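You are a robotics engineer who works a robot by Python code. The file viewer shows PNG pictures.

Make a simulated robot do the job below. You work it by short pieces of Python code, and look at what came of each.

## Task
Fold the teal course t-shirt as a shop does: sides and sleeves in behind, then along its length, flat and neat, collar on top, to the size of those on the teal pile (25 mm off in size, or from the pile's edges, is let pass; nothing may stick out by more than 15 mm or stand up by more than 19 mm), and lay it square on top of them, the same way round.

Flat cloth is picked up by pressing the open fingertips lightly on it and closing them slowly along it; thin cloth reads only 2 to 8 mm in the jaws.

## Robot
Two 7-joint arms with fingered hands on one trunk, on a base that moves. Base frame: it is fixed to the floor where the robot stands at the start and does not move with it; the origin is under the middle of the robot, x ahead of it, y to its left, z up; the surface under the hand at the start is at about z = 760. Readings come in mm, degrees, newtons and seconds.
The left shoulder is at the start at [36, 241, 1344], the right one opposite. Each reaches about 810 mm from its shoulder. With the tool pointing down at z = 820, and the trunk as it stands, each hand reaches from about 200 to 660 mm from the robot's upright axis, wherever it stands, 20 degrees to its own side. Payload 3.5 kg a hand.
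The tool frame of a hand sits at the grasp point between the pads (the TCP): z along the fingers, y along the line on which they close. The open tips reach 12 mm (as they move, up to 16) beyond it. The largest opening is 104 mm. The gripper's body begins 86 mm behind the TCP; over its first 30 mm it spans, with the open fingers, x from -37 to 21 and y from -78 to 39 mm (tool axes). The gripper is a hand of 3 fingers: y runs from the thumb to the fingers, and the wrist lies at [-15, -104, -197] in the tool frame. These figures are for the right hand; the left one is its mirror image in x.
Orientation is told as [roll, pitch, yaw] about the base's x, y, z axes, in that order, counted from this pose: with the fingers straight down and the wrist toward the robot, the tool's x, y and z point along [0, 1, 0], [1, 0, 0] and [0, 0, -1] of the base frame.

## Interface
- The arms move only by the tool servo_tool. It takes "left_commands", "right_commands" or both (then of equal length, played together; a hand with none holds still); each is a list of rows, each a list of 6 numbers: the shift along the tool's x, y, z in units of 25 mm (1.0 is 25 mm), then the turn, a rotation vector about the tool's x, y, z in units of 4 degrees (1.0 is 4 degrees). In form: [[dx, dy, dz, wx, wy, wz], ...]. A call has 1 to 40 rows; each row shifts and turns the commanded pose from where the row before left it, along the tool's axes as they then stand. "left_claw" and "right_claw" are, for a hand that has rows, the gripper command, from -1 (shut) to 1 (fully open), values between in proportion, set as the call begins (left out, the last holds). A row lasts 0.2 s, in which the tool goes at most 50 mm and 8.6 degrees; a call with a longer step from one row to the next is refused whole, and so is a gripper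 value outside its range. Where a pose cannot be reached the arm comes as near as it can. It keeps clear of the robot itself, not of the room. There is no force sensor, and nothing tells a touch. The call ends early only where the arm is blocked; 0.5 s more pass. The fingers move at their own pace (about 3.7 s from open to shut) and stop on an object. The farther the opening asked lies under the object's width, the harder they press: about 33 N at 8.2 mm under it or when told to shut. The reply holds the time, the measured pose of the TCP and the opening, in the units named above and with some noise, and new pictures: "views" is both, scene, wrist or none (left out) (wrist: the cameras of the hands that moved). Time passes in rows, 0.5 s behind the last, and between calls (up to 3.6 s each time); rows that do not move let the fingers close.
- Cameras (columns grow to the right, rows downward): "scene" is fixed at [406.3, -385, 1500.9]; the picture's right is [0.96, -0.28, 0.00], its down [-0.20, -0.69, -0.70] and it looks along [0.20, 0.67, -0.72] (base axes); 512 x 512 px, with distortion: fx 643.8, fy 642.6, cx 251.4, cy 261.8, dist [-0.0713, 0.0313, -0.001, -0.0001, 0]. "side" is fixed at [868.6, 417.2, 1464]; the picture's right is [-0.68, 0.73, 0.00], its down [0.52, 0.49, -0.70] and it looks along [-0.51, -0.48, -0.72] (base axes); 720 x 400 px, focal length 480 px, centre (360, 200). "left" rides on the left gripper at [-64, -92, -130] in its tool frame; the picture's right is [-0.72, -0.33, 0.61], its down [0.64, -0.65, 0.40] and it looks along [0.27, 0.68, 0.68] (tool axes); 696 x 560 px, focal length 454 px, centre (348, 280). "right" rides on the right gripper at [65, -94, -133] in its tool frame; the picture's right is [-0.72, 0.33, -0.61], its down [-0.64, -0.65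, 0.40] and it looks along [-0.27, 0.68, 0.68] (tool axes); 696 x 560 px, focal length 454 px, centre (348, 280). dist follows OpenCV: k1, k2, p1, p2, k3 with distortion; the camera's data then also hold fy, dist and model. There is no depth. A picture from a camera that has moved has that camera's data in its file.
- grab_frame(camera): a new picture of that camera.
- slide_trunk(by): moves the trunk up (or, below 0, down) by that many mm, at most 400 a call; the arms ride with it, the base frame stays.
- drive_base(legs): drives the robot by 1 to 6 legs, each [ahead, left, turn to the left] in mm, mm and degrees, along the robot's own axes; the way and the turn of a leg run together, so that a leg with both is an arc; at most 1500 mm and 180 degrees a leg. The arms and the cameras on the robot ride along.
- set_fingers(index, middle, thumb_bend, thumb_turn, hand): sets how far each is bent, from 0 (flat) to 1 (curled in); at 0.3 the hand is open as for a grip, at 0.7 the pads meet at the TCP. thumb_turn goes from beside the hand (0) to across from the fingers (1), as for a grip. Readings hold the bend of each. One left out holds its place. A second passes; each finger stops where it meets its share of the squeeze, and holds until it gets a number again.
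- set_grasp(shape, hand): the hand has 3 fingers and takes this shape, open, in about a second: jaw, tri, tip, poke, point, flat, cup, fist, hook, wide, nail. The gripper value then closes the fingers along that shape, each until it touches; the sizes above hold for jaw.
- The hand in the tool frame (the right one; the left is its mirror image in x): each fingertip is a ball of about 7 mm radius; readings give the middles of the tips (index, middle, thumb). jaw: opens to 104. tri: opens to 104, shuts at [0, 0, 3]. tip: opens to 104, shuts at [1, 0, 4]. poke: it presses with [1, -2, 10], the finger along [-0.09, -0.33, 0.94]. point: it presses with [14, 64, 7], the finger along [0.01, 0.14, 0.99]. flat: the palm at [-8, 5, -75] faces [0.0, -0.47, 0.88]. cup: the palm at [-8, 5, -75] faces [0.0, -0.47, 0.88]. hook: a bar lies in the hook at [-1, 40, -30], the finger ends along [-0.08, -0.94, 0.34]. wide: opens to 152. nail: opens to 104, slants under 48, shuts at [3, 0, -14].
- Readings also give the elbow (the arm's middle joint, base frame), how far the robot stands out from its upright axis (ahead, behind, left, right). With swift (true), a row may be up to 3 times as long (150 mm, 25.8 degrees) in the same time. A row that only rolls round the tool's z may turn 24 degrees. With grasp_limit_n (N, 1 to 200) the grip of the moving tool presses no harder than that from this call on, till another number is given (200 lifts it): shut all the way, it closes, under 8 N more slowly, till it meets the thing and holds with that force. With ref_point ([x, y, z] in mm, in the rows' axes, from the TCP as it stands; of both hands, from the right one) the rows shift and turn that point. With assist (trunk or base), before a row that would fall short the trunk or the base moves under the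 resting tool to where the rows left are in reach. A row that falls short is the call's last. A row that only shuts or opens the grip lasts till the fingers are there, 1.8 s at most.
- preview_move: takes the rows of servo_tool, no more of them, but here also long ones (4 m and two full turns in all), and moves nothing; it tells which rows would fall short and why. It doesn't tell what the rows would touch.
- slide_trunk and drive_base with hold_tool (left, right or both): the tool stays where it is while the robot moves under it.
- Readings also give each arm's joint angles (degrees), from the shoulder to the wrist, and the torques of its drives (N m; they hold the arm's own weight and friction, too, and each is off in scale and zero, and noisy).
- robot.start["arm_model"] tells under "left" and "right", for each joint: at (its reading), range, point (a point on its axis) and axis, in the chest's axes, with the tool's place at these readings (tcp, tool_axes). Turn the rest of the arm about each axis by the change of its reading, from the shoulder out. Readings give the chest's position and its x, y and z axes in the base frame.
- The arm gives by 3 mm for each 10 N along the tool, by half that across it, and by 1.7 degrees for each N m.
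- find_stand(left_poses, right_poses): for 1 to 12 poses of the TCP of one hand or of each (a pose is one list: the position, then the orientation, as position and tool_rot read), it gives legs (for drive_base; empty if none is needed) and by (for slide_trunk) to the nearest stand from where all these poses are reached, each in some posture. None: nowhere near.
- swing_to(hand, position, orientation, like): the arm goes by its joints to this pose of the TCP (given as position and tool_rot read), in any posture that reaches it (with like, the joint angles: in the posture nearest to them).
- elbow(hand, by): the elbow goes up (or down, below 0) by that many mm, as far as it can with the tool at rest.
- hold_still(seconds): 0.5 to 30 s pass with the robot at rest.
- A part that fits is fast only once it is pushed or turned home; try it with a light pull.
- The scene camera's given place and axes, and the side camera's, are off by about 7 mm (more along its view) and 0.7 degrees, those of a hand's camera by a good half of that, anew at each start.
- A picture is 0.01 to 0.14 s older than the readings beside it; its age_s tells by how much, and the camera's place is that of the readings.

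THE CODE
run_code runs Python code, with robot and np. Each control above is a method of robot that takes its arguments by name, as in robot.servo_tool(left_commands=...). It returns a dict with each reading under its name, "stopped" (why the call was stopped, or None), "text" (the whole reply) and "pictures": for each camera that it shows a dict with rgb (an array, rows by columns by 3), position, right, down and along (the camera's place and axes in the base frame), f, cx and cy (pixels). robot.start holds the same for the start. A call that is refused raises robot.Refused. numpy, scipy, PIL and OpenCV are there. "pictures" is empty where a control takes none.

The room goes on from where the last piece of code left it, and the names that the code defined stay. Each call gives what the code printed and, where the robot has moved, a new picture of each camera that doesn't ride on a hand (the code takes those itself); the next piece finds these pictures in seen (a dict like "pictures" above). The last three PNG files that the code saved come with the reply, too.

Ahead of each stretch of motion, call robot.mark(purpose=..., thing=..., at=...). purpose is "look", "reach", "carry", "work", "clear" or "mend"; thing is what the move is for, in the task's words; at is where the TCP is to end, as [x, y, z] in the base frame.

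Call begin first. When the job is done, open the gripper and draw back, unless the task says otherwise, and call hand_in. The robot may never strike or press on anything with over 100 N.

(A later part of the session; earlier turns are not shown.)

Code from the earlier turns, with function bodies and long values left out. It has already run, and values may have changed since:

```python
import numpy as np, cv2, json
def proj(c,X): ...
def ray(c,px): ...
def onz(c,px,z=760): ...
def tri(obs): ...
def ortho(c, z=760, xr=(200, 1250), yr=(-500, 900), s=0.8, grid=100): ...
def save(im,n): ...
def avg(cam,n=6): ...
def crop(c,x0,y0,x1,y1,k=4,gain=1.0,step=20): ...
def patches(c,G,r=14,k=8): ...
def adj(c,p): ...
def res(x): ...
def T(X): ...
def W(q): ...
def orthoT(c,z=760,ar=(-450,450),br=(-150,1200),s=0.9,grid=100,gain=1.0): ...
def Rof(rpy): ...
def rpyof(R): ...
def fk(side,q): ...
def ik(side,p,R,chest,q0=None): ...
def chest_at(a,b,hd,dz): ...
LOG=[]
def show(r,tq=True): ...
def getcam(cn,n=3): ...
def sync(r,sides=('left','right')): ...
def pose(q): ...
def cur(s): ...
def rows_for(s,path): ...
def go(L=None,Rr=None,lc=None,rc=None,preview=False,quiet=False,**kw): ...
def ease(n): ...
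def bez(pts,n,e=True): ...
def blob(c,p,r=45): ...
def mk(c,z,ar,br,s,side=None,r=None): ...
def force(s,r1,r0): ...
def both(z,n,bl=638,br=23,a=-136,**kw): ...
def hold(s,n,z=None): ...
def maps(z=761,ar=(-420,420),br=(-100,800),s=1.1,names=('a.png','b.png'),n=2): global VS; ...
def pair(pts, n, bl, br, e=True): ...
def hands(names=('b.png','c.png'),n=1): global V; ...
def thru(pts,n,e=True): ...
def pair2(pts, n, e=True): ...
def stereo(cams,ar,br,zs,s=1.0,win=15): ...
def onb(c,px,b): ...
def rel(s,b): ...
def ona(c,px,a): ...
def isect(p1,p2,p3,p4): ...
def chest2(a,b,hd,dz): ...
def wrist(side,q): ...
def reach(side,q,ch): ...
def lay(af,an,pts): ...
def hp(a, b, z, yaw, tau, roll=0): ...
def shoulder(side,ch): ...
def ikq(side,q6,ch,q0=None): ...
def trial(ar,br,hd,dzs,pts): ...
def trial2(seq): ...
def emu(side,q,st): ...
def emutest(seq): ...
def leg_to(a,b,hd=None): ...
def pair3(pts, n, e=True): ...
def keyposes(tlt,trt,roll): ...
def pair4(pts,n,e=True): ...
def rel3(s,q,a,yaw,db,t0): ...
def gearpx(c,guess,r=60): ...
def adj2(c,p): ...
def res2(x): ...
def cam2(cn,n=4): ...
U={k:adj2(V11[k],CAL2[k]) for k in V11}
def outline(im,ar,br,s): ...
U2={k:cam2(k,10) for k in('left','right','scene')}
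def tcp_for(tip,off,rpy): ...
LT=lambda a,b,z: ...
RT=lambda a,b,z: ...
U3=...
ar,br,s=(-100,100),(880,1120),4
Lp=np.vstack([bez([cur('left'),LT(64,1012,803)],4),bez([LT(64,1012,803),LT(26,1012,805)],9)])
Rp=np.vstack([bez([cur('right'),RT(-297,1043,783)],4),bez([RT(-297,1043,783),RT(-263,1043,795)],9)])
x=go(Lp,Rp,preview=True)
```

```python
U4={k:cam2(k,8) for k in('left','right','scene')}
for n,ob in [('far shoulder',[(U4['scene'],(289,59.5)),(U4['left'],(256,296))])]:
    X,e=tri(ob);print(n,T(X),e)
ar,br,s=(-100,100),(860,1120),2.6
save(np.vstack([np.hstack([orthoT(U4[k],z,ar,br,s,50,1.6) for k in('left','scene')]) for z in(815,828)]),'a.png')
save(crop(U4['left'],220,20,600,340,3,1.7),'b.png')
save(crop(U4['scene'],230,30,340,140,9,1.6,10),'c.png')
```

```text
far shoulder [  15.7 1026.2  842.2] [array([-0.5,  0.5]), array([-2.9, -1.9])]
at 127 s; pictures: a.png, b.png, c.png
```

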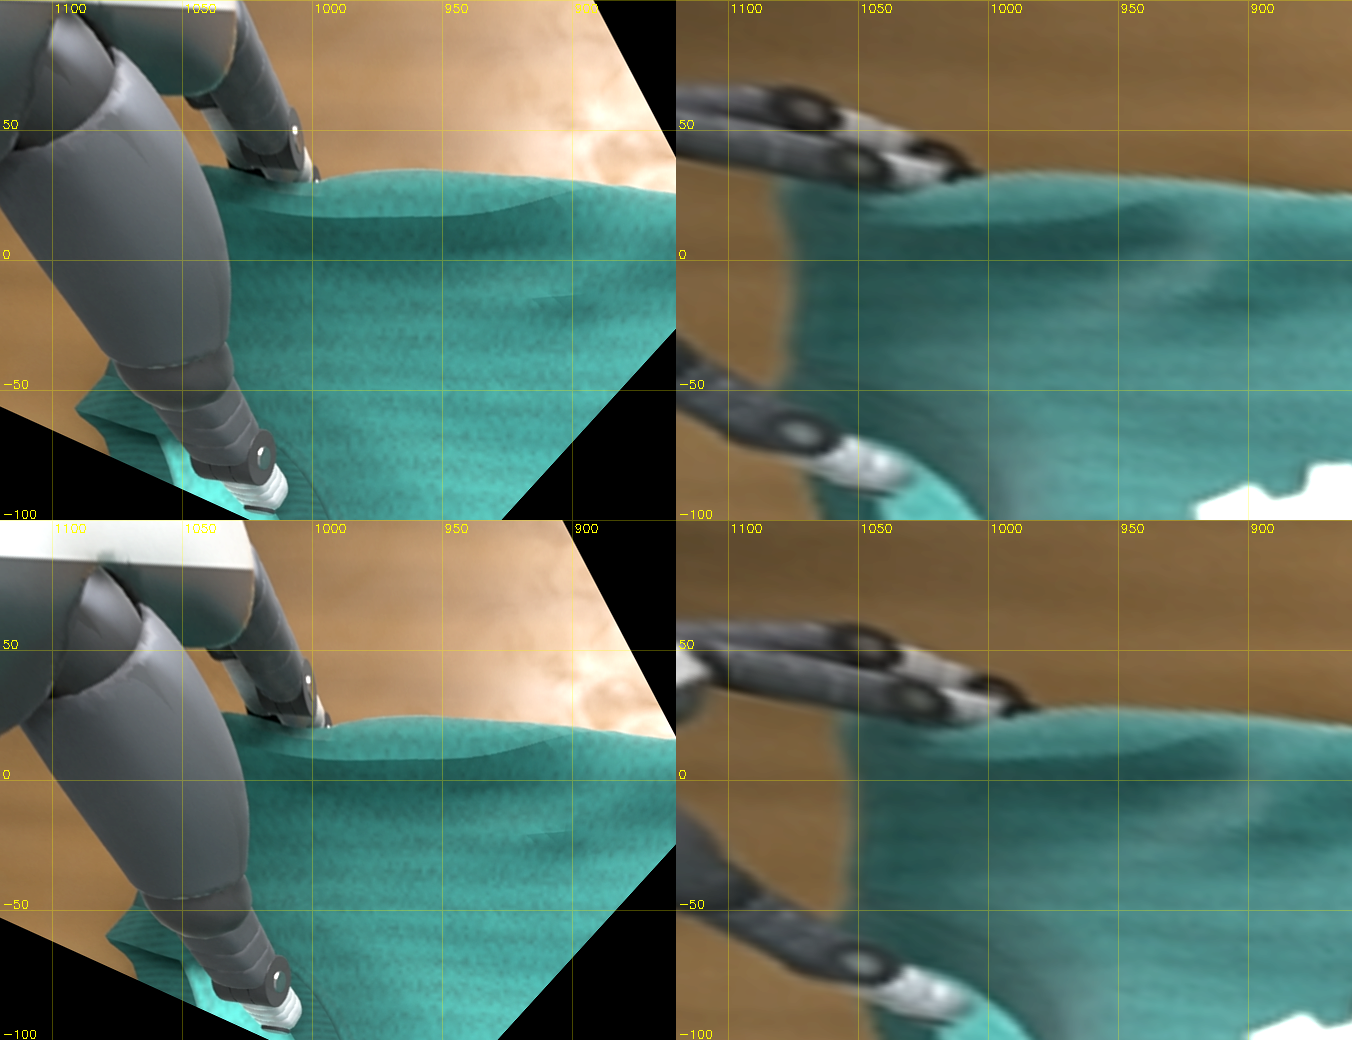

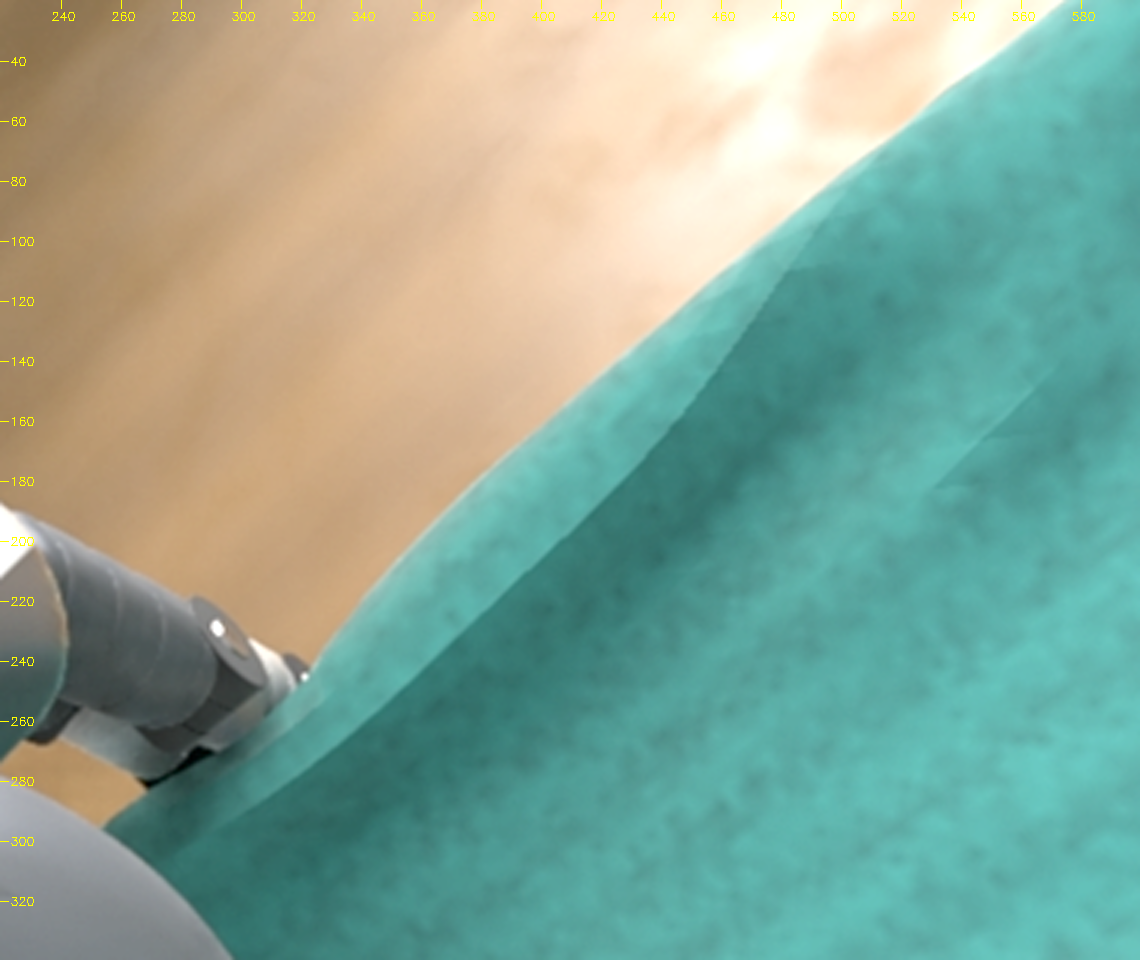

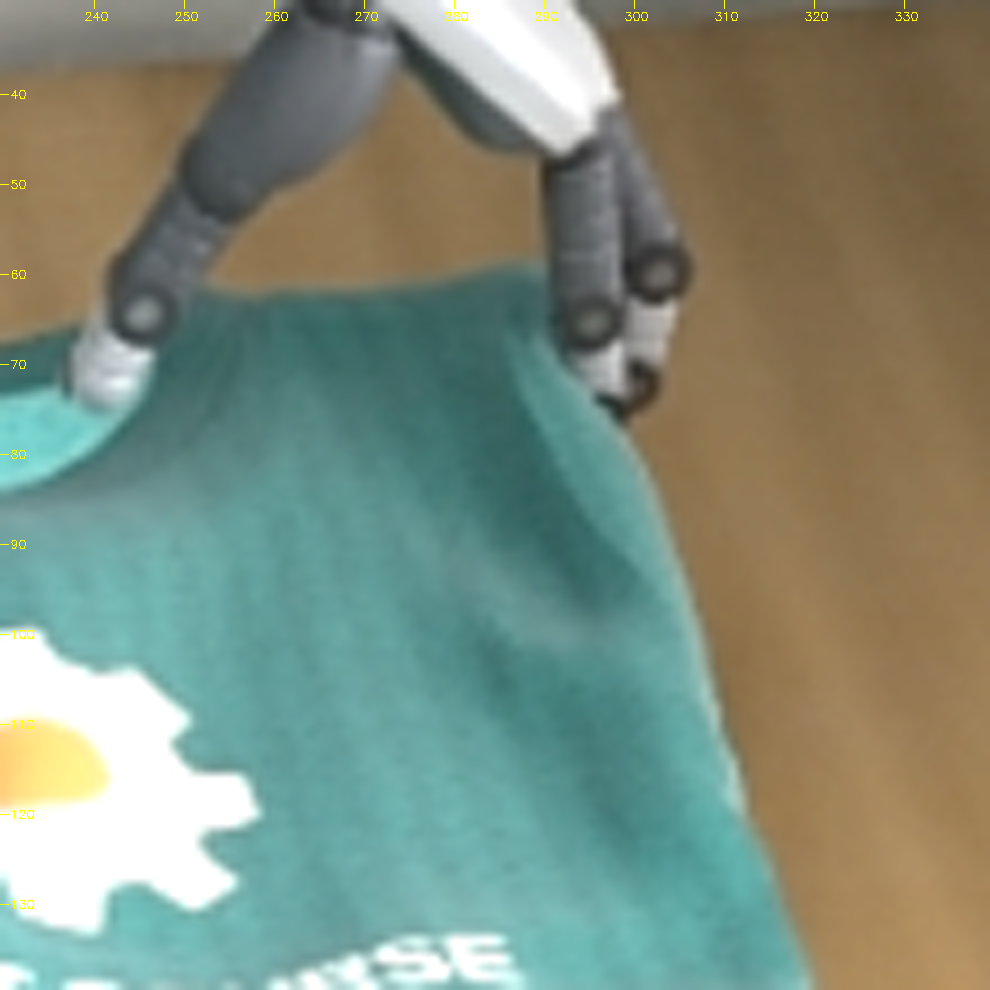

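```python
Lp=thru([cur('left'),LT(30,1012,799),LT(66,1012,800),LT(72,1012,850)],12)
Rp=thru([cur('right'),RT(-290,1043,797),RT(-335,1020,840),RT(-345,980,870)],12)
x=go(Lp,Rp,preview=True)
if 'every row' in x['text']:
    r=go(Lp,Rp)
    U5={k:cam2(k,6) for k in('left','right','scene')}
    save(np.hstack([U5['left']['rgb'],U5['right']['rgb']]),'b.png');save(crop(U5['scene'],110,20,370,220,4,1.5),'a.png')
    ar,br,s=(-320,100),(680,1160),2.4
    save(outline(orthoT(U5['scene'],812,ar,br,s,50,1.5),ar,br,s),'c.png')
```

```text
every row is in reach
left fingertips at the last pose, as now bent (base frame): [[875.0, 728.0, 850.0], [877.0, 745.0, 849.0], [762.0, 747.0, 881.0]]
right fingertips at the last pose, as now bent (base frame): [[441.0, 751.0, 870.0], [458.0, 751.0, 870.0], [444.0, 676.0, 871.0]]
t 132.2 stopped None base [162.7, 594.6, -6.8]
left T [  15.5 1009.6  867.2] rot [0.1, 13.9, -6.3] gap 97.6 tips [[-5.9, 58.7, 3.1], [10.2, 58.1, 3.4], [0.4, -59.6, 1.8]]
   q [78.7, 26.7, -81.7, 57.2, 63.1, -62.0, 35.1] tq [15.25, 1.1, 4.78, 1.3, -0.08, 0.3, 0.01]
right T [-352.8  942.2  874.5] rot [0.0, 0.0, 87.5] gap 59.9 tips [[6.3, 37.2, 4.6], [-9.7, 37.4, 3.8], [0.8, -38.1, 2.5]]
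   q [60.2, 3.3, -86.1, 105.8, 52.4, -63.6, 4.0] tq [7.16, -4.0, 6.2, 3.49, 0.18, 0.48, -0.01]
left err [-0.5 -0.2  0.1]
right err [ 0.6 -0.1  0.8]
at 134 s; pictures: scene, side, b.png, a.png, c.png
```

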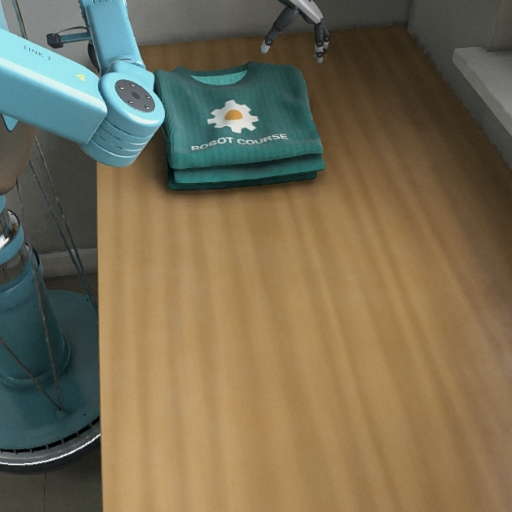

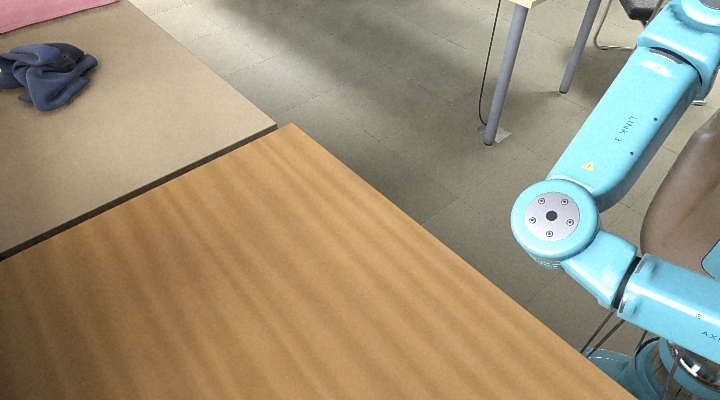

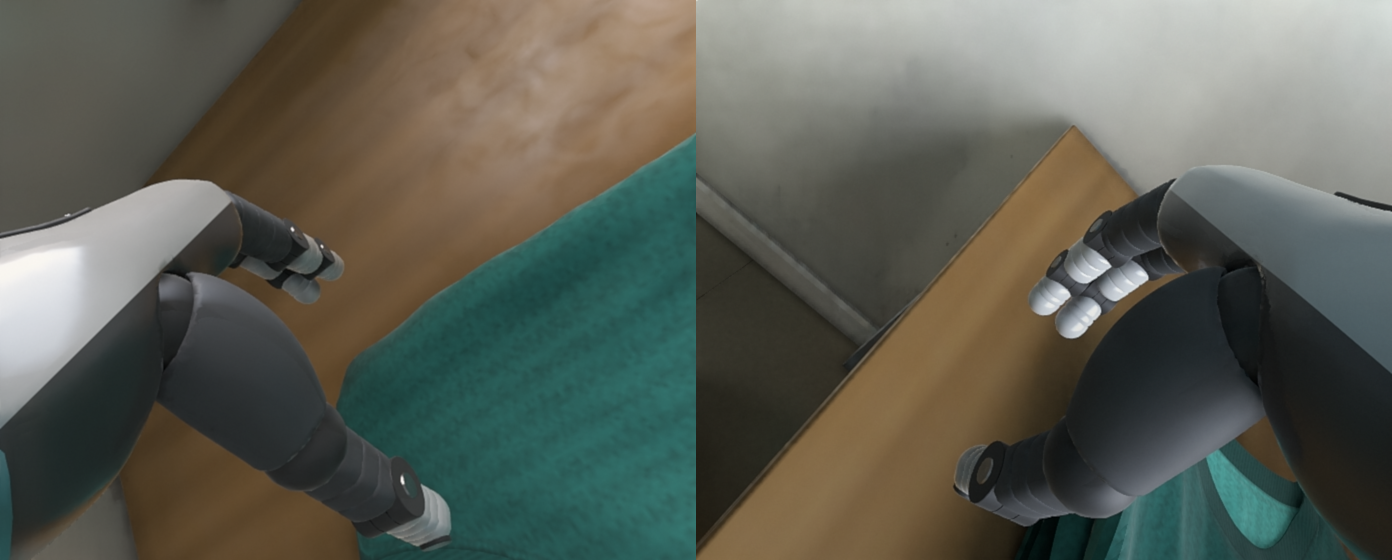

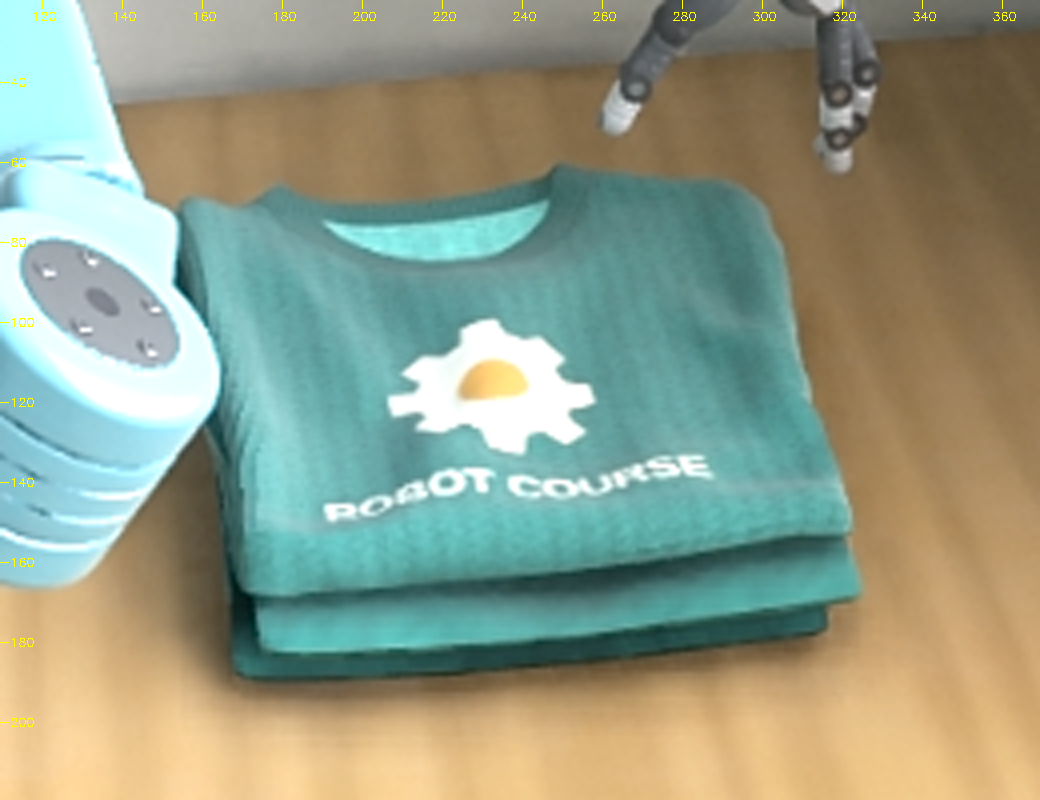

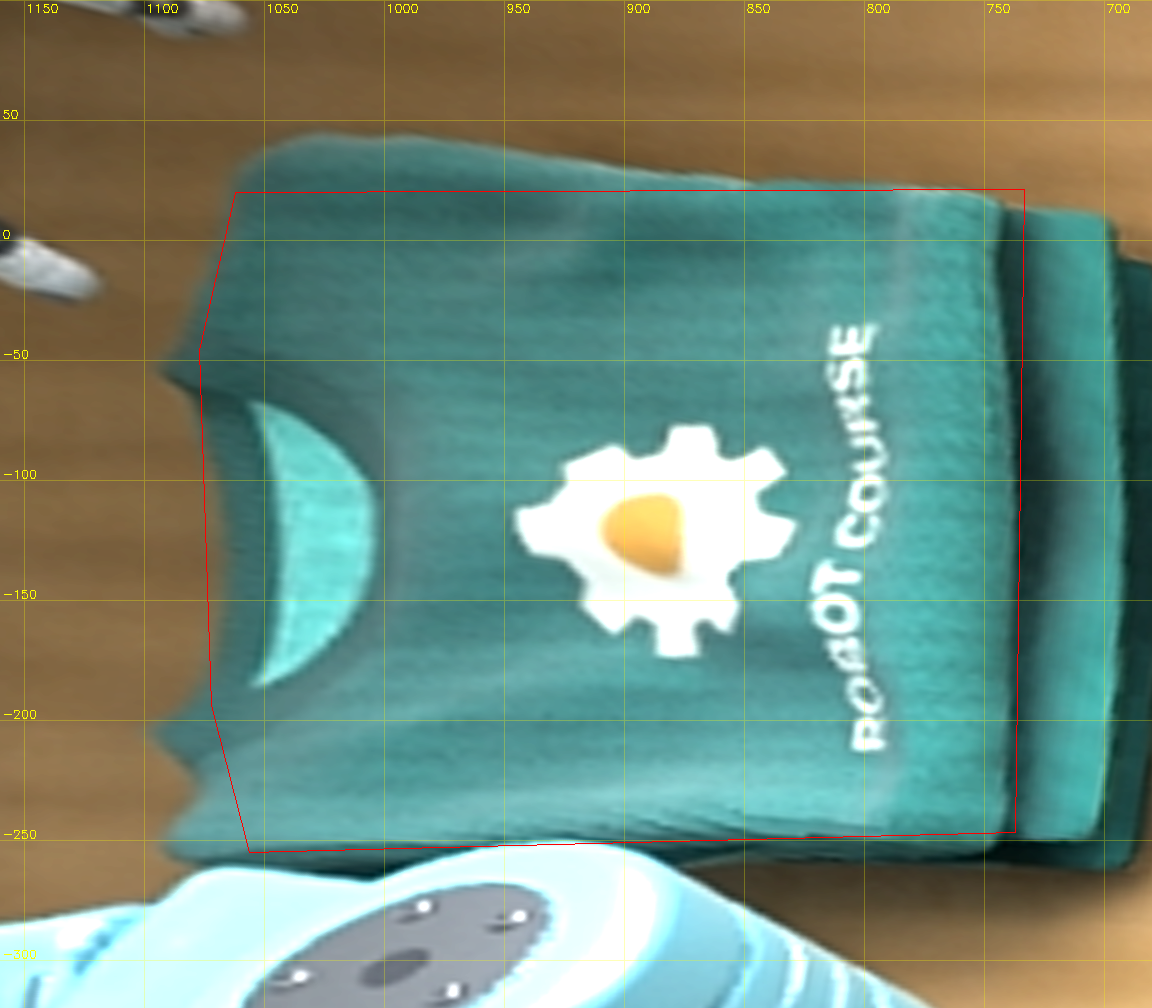

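```python
robot.mark(purpose='clear',thing='near side of the folded t-shirt',at=list(W([-330,640,960])))
Rp=bez([cur('right'),[-345,800,930,0,0,75],[-320,640,960,0,0,45]],14)
x=go(None,Rp,preview=True)
if 'every row' in x['text']:
    r=go(None,Rp);print(T(r['right_elbow']))
    U6={k:cam2(k,8) for k in('left','right','scene')}
    save(U6['right']['rgb'],'b.png');save(crop(U6['scene'],110,20,370,220,4,1.5),'a.png')
    save(outline(orthoT(U6['scene'],812,ar,br,s,50,1.5),ar,br,s),'c.png')
```

```text
right hand would fall short: row 3, 4, 5, 6, 7 (row 3: the arm would meet the robot's body; short by 6.0 mm and 1.0 degrees; the last pose is in reach with the trunk moved by 100.0 mm; with assist the robot looks for a place from which the rows are in reach)
right fingertips at the last pose, as now bent (base frame): [[470.0, 438.0, 957.0], [480.0, 426.0, 957.0], [415.0, 387.0, 958.0]]
at 134 s; pictures: scene, side
```

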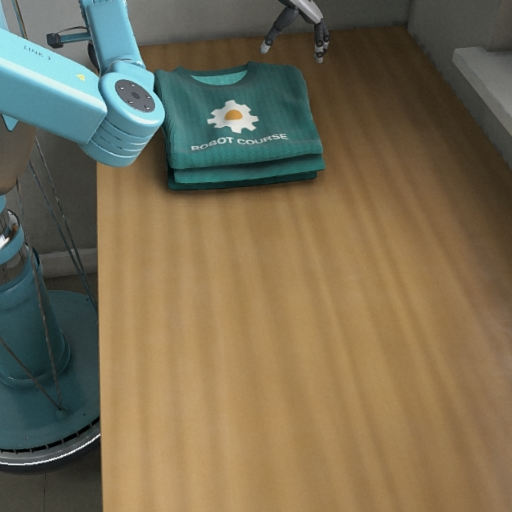

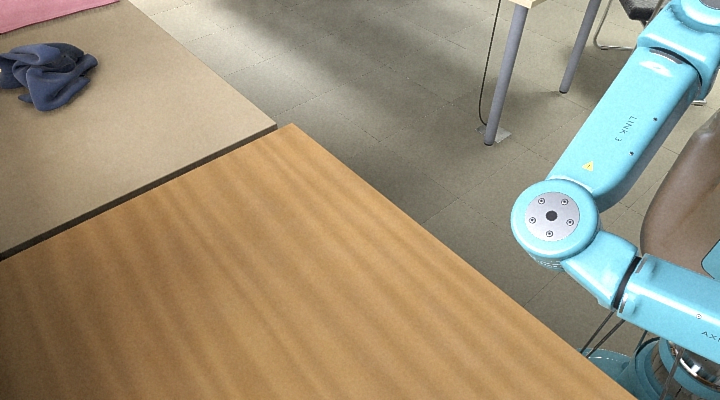

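```python
Rp=bez([cur('right'),[-280,820,930,0,0,85],[-260,640,935,0,-8,55],[-275,570,930,0,-15,48]],15)
x=go(None,Rp,preview=True)
if 'every row' in x['text']:
    r=go(None,Rp);print(T(r['right_elbow']))
    U6={k:cam2(k,8) for k in('left','right','scene')}
    save(crop(U6['right'],100,0,500,330,3,1.3),'b.png');save(crop(U6['scene'],110,20,370,220,4,1.5),'a.png')
    save(outline(orthoT(U6['scene'],812,ar,br,s,50,1.5),ar,br,s),'c.png')
```

```text
every row is in reach
right fingertips at the last pose, as now bent (base frame): [[505.0, 364.0, 936.0], [516.0, 352.0, 936.0], [455.0, 312.0, 918.0]]
t 139.8 stopped None base [162.7, 594.6, -6.8]
left T [  15.5 1009.8  867. ] rot [0.1, 14.0, -6.3] gap 97.6 tips [[-5.9, 58.7, 3.1], [10.2, 58.1, 3.4], [0.4, -59.6, 1.8]]
   q [78.7, 26.6, -81.7, 57.2, 63.1, -62.0, 35.1] tq [14.88, 0.46, 4.64, 1.18, -0.17, 0.37, 0.04]
right T [-275.1  570.6  930.5] rot [-0.1, -15.1, 41.8] gap 59.9 tips [[6.3, 37.2, 4.6], [-9.7, 37.4, 3.8], [0.8, -38.1, 2.5]]
   q [39.1, 88.9, -63.9, 139.8, 49.0, -19.8, 18.4] tq [3.19, 7.15, 4.96, 2.81, -0.1, 0.66, 0.1]
right err [-0.1  0.6  0.5]
[-536.6  250.6 1196. ]
at 142 s; pictures: scene, side, b.png, a.png, c.png
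```

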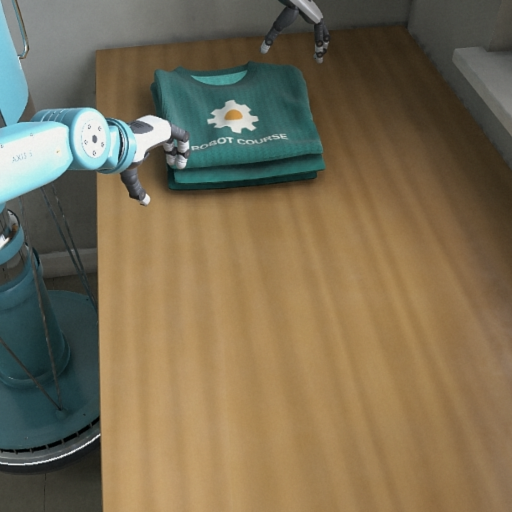

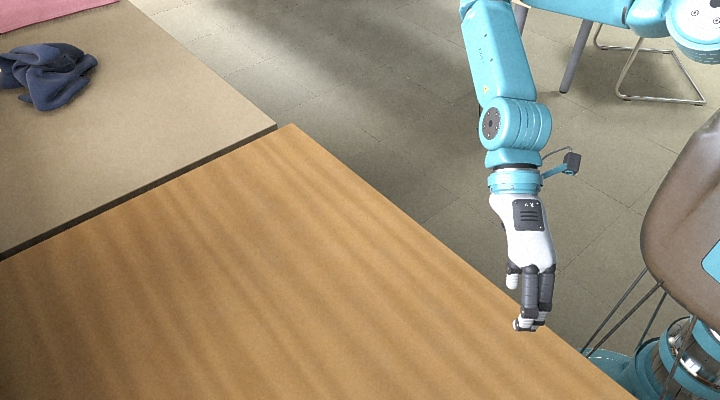

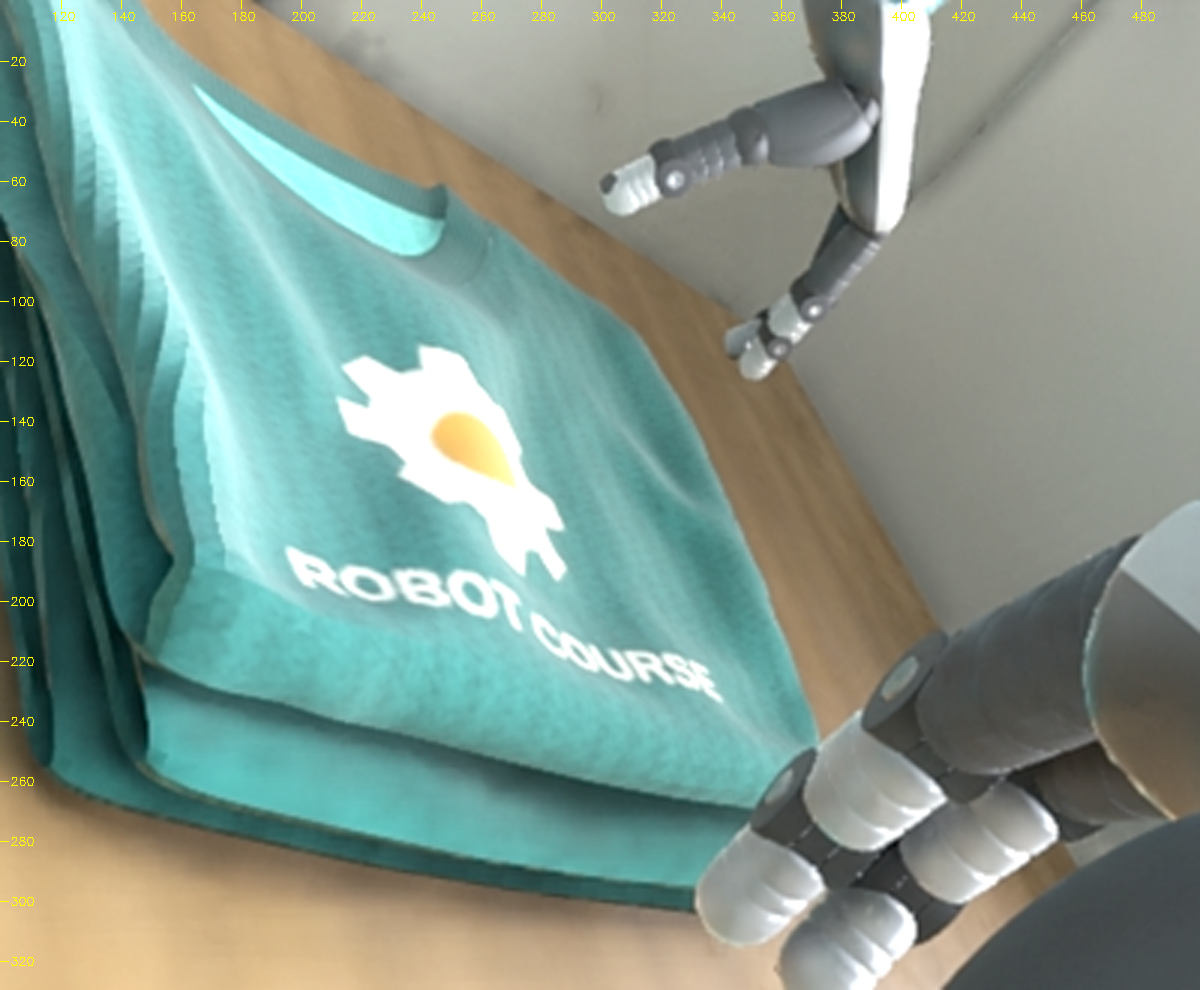

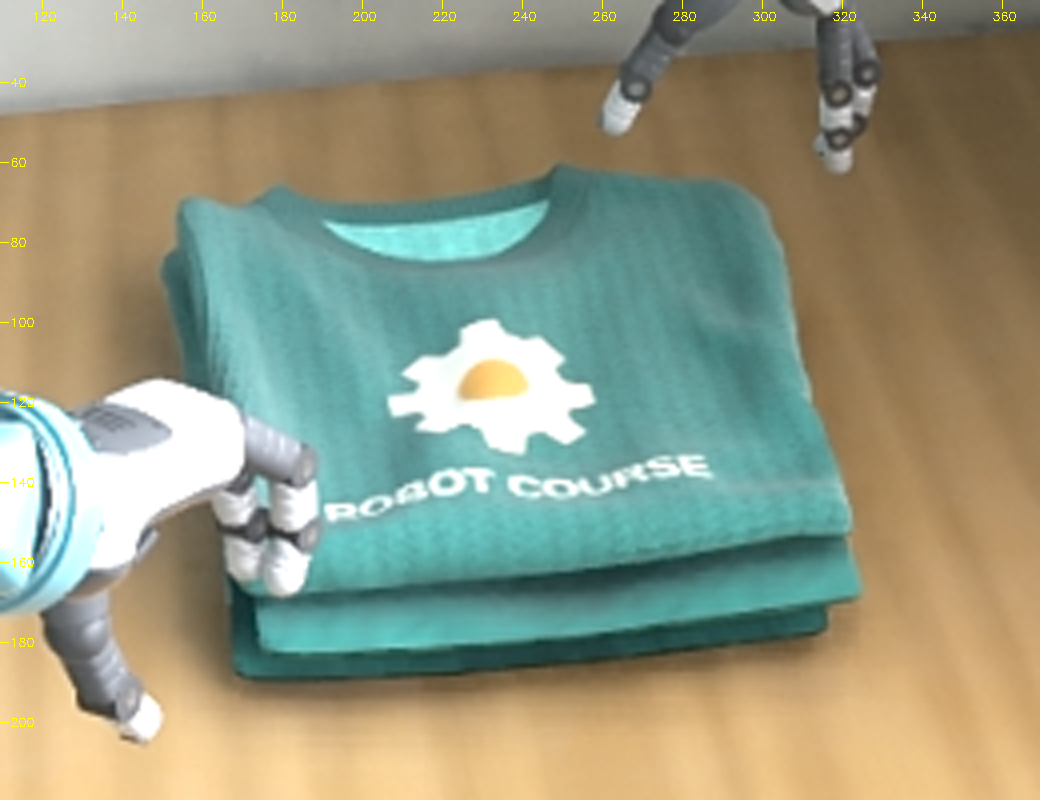

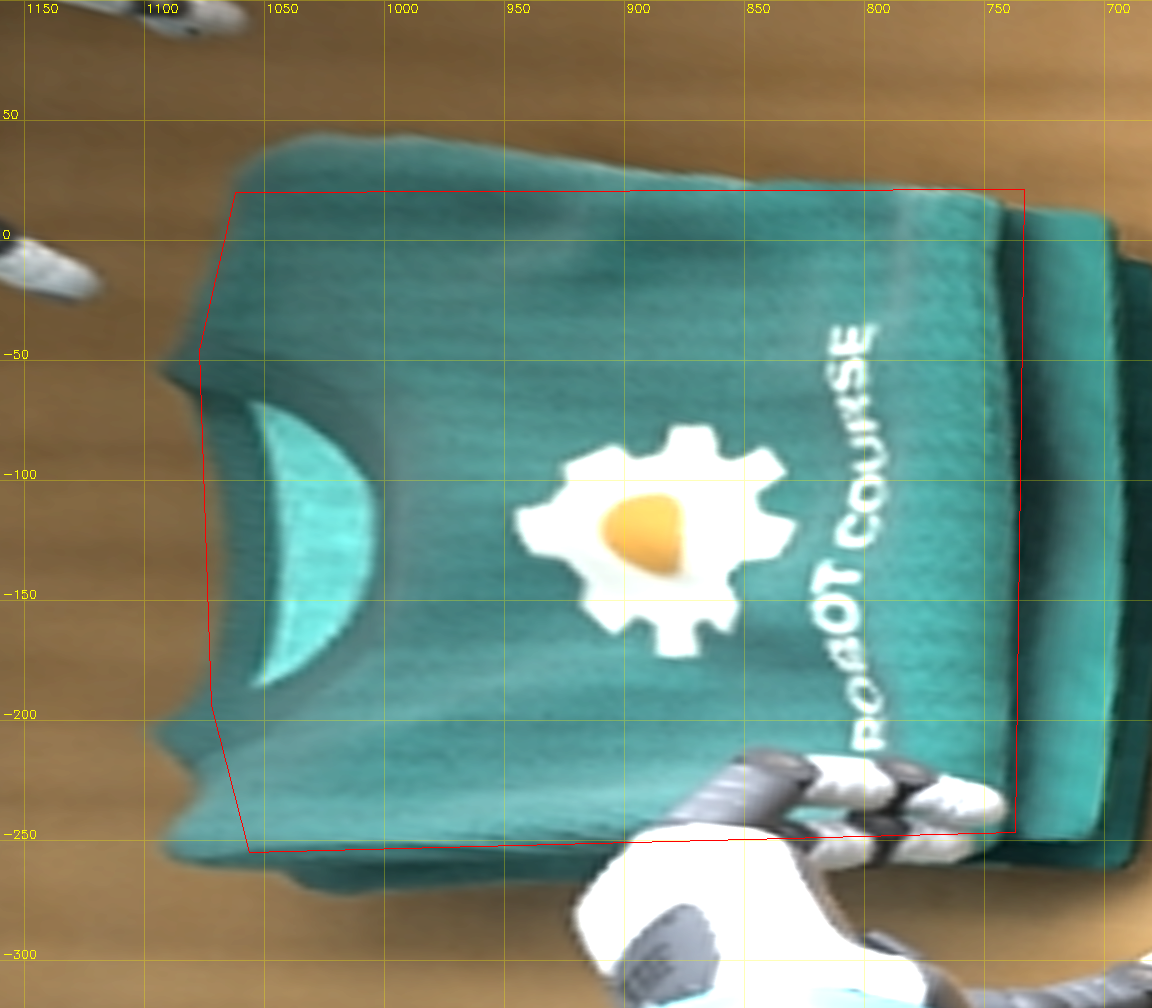

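```python
print(cur('left'),cur('right'))
```

```text
[  16.  1009.8  867.1   -0.    14.     0. ] [-275.  570.  930.    0.  -15.   48.]
at 142 s; pictures: none, as the robot has not moved
```

```python
cs=cam2('scene',6);cd=cam2('side',6);cl=cam2('left',3);cr=cam2('right',3)
ar,br,s=(-320,100),(680,1160),2.4
save(outline(orthoT(cs,805,ar,br,s,50,1.3),ar,br,s),'a.png')
save(cl['rgb'],'b.png');save(cr['rgb'],'c.png')
```

```text
at 146 s; pictures: a.png, b.png, c.png
```

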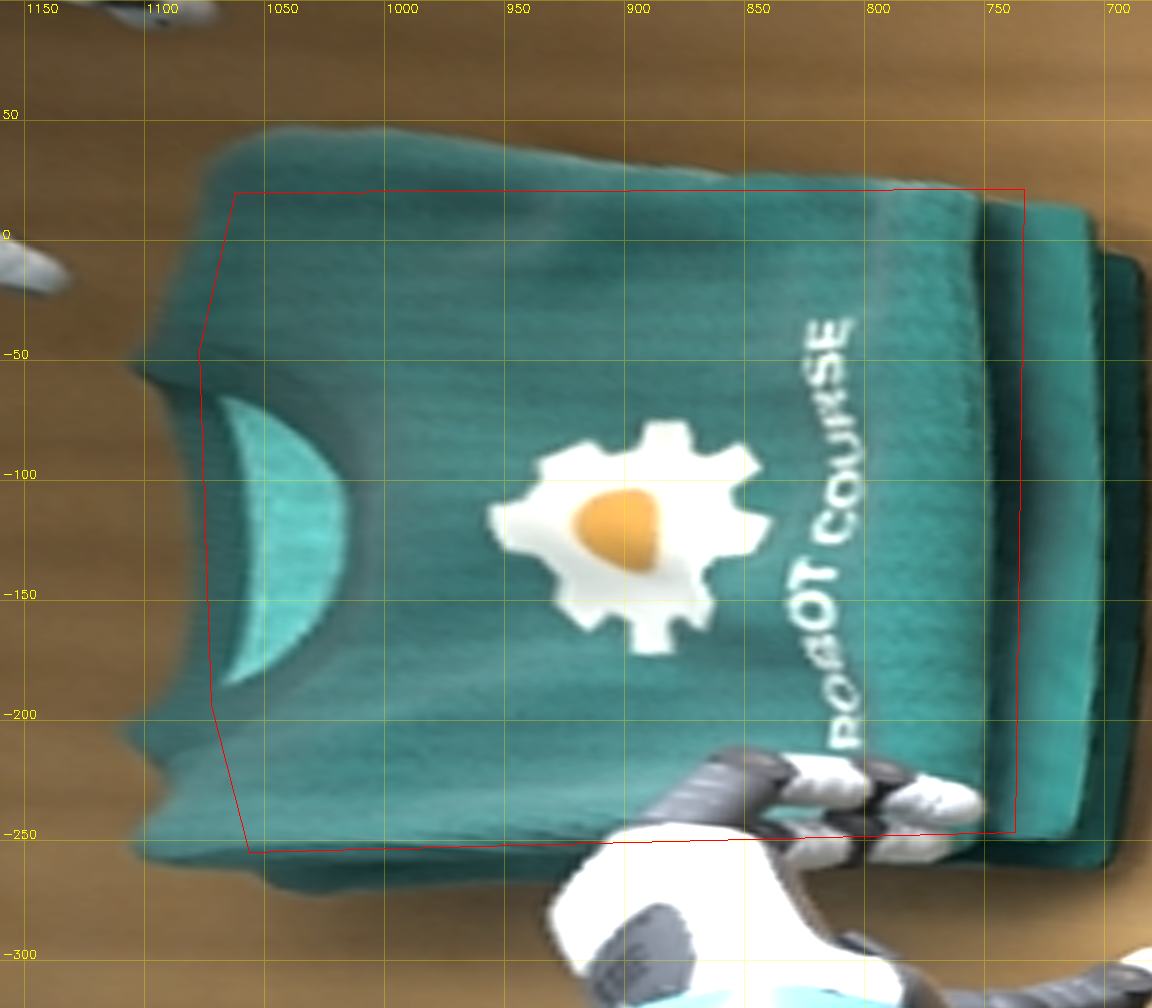

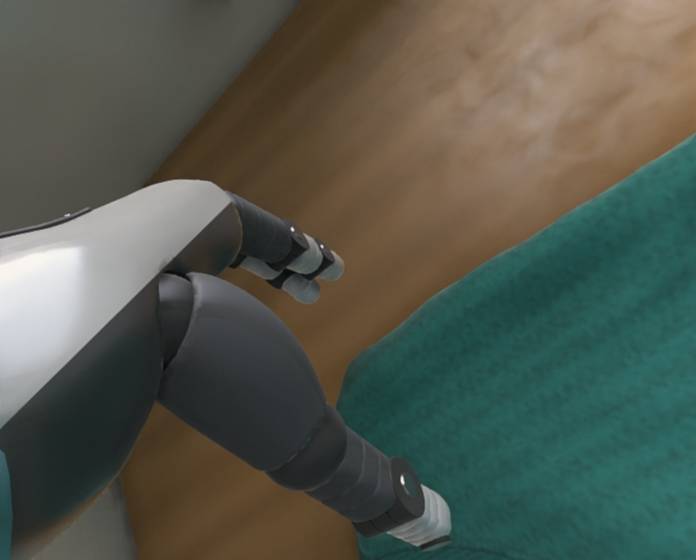

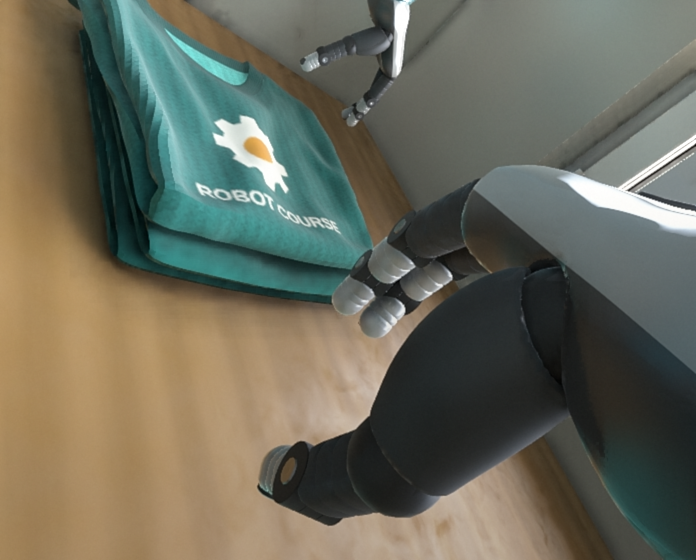

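```python
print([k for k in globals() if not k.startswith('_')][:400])
c0=robot.start['pictures']
print(c0.keys())
try:
    c0s=adj2(dict(c0['scene'],**{k:v for k,v in cs.items() if k not in ('rgb',)}),np.zeros(6))
except Exception as e:
    print(e)
c0s=dict(cs);c0s['rgb']=c0['scene']['rgb']
c0d=dict(cd);c0d['rgb']=c0['side']['rgb']
save(orthoT(c0s,764,(-450,450),(-250,750),1.1,100,1.2),'a.png')
save(orthoT(c0d,764,(-450,450),(-250,750),1.1,100,1.2),'b.png')
print(T(cs['position']),T(cd['position']))
```

```text
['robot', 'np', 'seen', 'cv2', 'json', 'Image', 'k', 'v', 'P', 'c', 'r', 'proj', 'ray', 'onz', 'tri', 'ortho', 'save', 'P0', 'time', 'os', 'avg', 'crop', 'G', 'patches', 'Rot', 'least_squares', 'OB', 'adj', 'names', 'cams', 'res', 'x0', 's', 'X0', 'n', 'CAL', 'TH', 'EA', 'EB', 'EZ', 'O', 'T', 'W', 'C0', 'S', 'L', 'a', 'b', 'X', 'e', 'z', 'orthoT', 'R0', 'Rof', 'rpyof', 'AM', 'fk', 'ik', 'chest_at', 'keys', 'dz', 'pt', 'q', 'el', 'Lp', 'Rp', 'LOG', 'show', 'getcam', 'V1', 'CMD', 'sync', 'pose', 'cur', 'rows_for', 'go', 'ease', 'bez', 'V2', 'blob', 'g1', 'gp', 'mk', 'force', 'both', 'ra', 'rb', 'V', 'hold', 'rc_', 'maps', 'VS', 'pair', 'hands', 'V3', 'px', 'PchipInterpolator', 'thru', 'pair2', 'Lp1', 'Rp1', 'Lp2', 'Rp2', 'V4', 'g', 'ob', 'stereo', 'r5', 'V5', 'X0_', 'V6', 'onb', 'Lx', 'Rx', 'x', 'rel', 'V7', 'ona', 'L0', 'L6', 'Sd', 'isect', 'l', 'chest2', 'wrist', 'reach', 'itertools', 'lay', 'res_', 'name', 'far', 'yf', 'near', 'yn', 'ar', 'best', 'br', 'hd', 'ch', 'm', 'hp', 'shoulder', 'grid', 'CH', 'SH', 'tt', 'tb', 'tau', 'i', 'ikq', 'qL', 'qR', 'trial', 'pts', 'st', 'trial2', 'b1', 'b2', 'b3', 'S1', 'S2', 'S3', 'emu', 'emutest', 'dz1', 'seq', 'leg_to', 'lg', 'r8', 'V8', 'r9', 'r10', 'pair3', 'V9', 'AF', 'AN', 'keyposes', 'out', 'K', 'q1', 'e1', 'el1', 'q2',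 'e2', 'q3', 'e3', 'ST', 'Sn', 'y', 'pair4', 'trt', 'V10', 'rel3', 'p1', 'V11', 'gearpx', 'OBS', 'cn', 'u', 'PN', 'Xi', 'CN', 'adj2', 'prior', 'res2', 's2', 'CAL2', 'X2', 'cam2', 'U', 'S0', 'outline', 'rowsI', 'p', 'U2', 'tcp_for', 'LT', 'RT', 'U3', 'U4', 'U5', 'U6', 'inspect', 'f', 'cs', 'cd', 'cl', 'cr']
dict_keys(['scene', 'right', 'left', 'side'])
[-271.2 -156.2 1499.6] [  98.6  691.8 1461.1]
at 146 s; pictures: a.png, b.png
```

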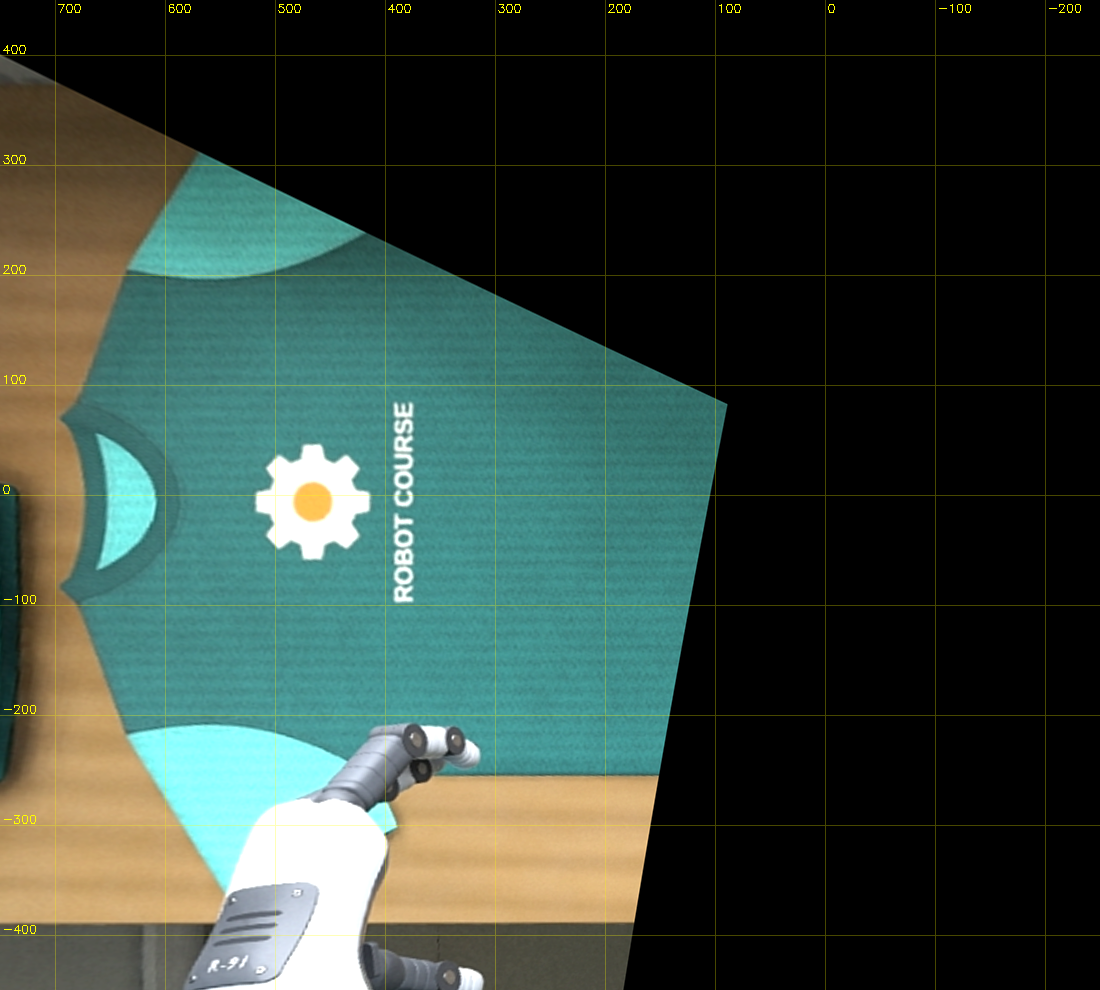

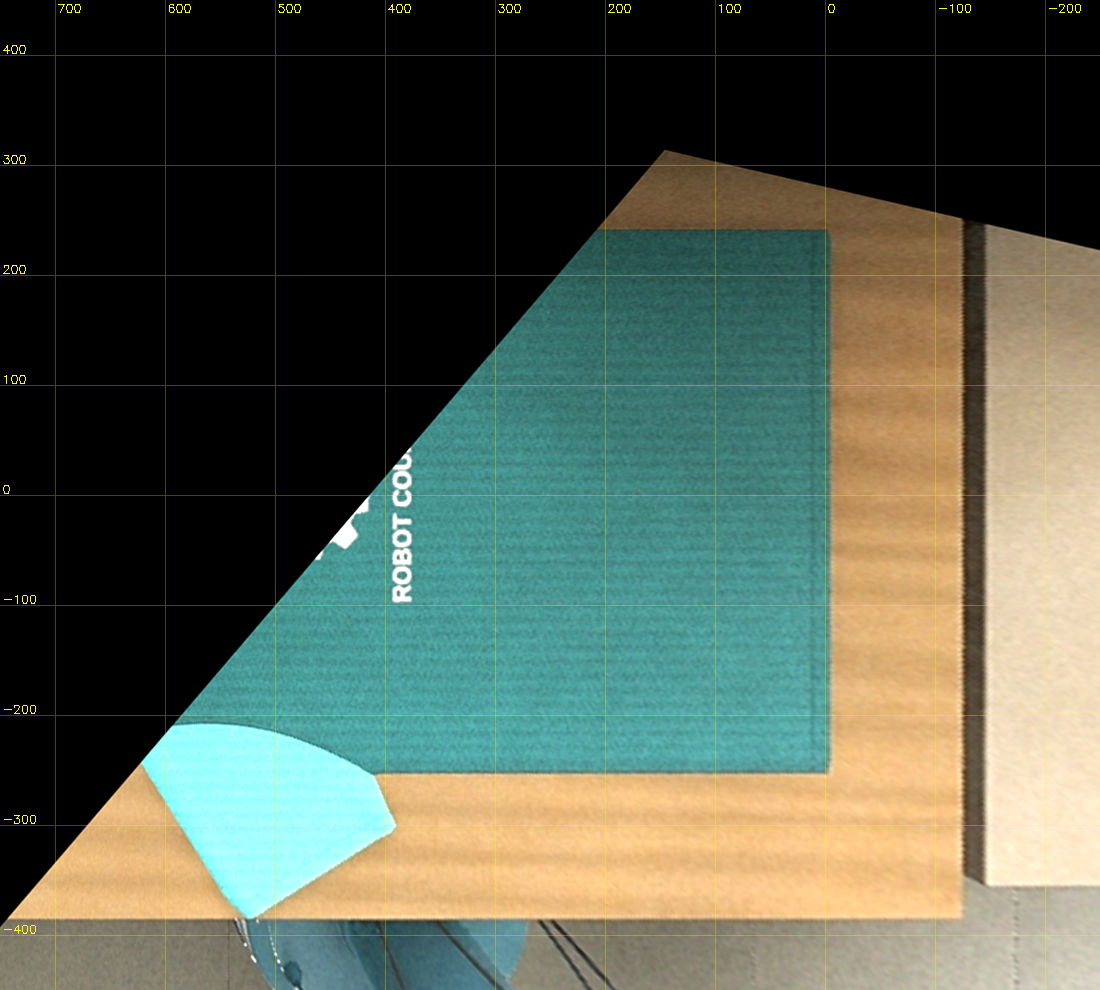

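```python
seenq=set()
for l in LOG:
    g=round(l['left_finger_gap']/8)
    if g not in seenq: seenq.add(g);print(l['left_finger_gap'],l['left_fingertips'])
YW=-7
s0=np.array([6,982,820.5,0,14,YW])
down=bez([cur('left'),[12,988,845,0,14,-4],s0],6)
tt=np.arange(1,20)*0.2+0.2
ta=np.interp(tt,[0,3.6],[6,-12]);tz=np.interp(tt,[0,0.9,1.5,2.1,2.8,3.6],[820.5,819,821.5,826.5,828,827])
scoop=np.array([[a,982+(6-a)*0.12,z,0,14,YW] for a,z in zip(ta,tz)])
push=bez([scoop[-1],scoop[-1]+[-40,0,0,0,0,0]],8)
x=go(np.r_[down,scoop,push],None,preview=True)
```

```text
103.7 [[-5.8, 58.0, 2.2], [10.2, 59.0, 3.5], [0.0, -58.9, 2.1]]
59.1 [[-6.1, 37.4, 4.3], [10.5, 36.8, 2.7], [0.2, -38.3, 3.0]]
0.4 [[-5.6, 4.7, 5.8], [11.0, 5.5, 4.3], [0.4, -13.7, 3.8]]
39.9 [[-5.9, 26.8, 4.1], [11.1, 27.2, 3.7], [-0.1, -28.0, 3.6]]
48.4 [[-6.2, 32.1, 3.9], [11.1, 31.7, 4.0], [-0.2, -33.0, 3.4]]
63.6 [[-6.2, 40.1, 3.9], [10.6, 39.9, 4.1], [-0.1, -40.9, 2.9]]
5.3 [[-6.2, 10.8, 5.3], [10.2, 8.1, 4.8], [-0.1, -17.4, 4.6]]
97.6 [[-5.9, 58.7, 3.1], [10.2, 58.1, 3.4], [0.4, -59.6, 1.8]]
every row is in reach
left fingertips at the last pose, as now bent (base frame): [[803.0, 703.0, 810.0], [806.0, 720.0, 809.0], [693.0, 736.0, 841.0]]
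at 148 s; pictures: scene, side
```

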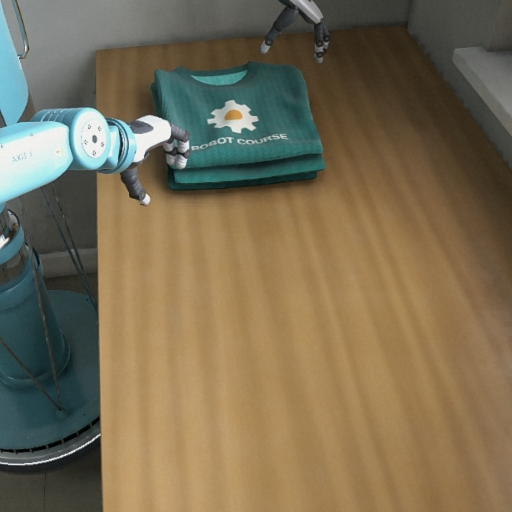

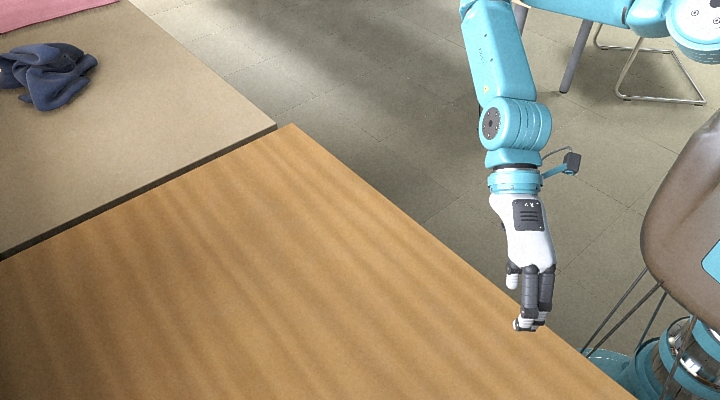

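```python
robot.mark(purpose='mend',thing='far shoulder of the teal t-shirt',at=list(W([-12,984,827])))
r0=go(down,None,quiet=True)
r1=go(scoop[:10],None,lc=44)
print('F',force('left',r1,r0))
def look3(z=812):
    global cs,cl,cr
    cs=cam2('scene',4);cl=cam2('left',2);cr=cam2('right',2)
    save(crop(cs,140,40,340,200,5,1.2),'a.png')
    save(cl['rgb'],'b.png');save(crop(cr,60,0,420,310,3,1.2),'c.png')
look3()
```

```text
t 151.7 stopped None base [162.7, 594.6, -6.8]
left T [ -5.4 983.8 827.7] rot [0.2, 14.1, -13.2] gap 42.2 tips [[-6.0, 29.8, 4.0], [10.9, 29.3, 3.7], [-0.6, -30.3, 2.7]]
   q [74.2, 25.8, -82.3, 59.9, 60.9, -58.2, 32.8] tq [14.47, 1.06, 4.56, 1.49, -0.14, 0.26, 0.0]
right T [-275.3  570.5  930.7] rot [-0.1, -15.1, 41.8] gap 59.9 tips [[6.3, 37.2, 4.6], [-9.7, 37.4, 3.8], [0.8, -38.1, 2.5]]
   q [39.2, 88.9, -63.9, 139.9, 49.0, -19.8, 18.4] tq [3.17, 6.84, 4.78, 2.05, 0.03, 0.61, 0.08]
left err [-0.4  0.5  1. ]
F [ 1.1 -0.7 -0.8]
at 152 s; pictures: scene, side, a.png, b.png, c.png
```

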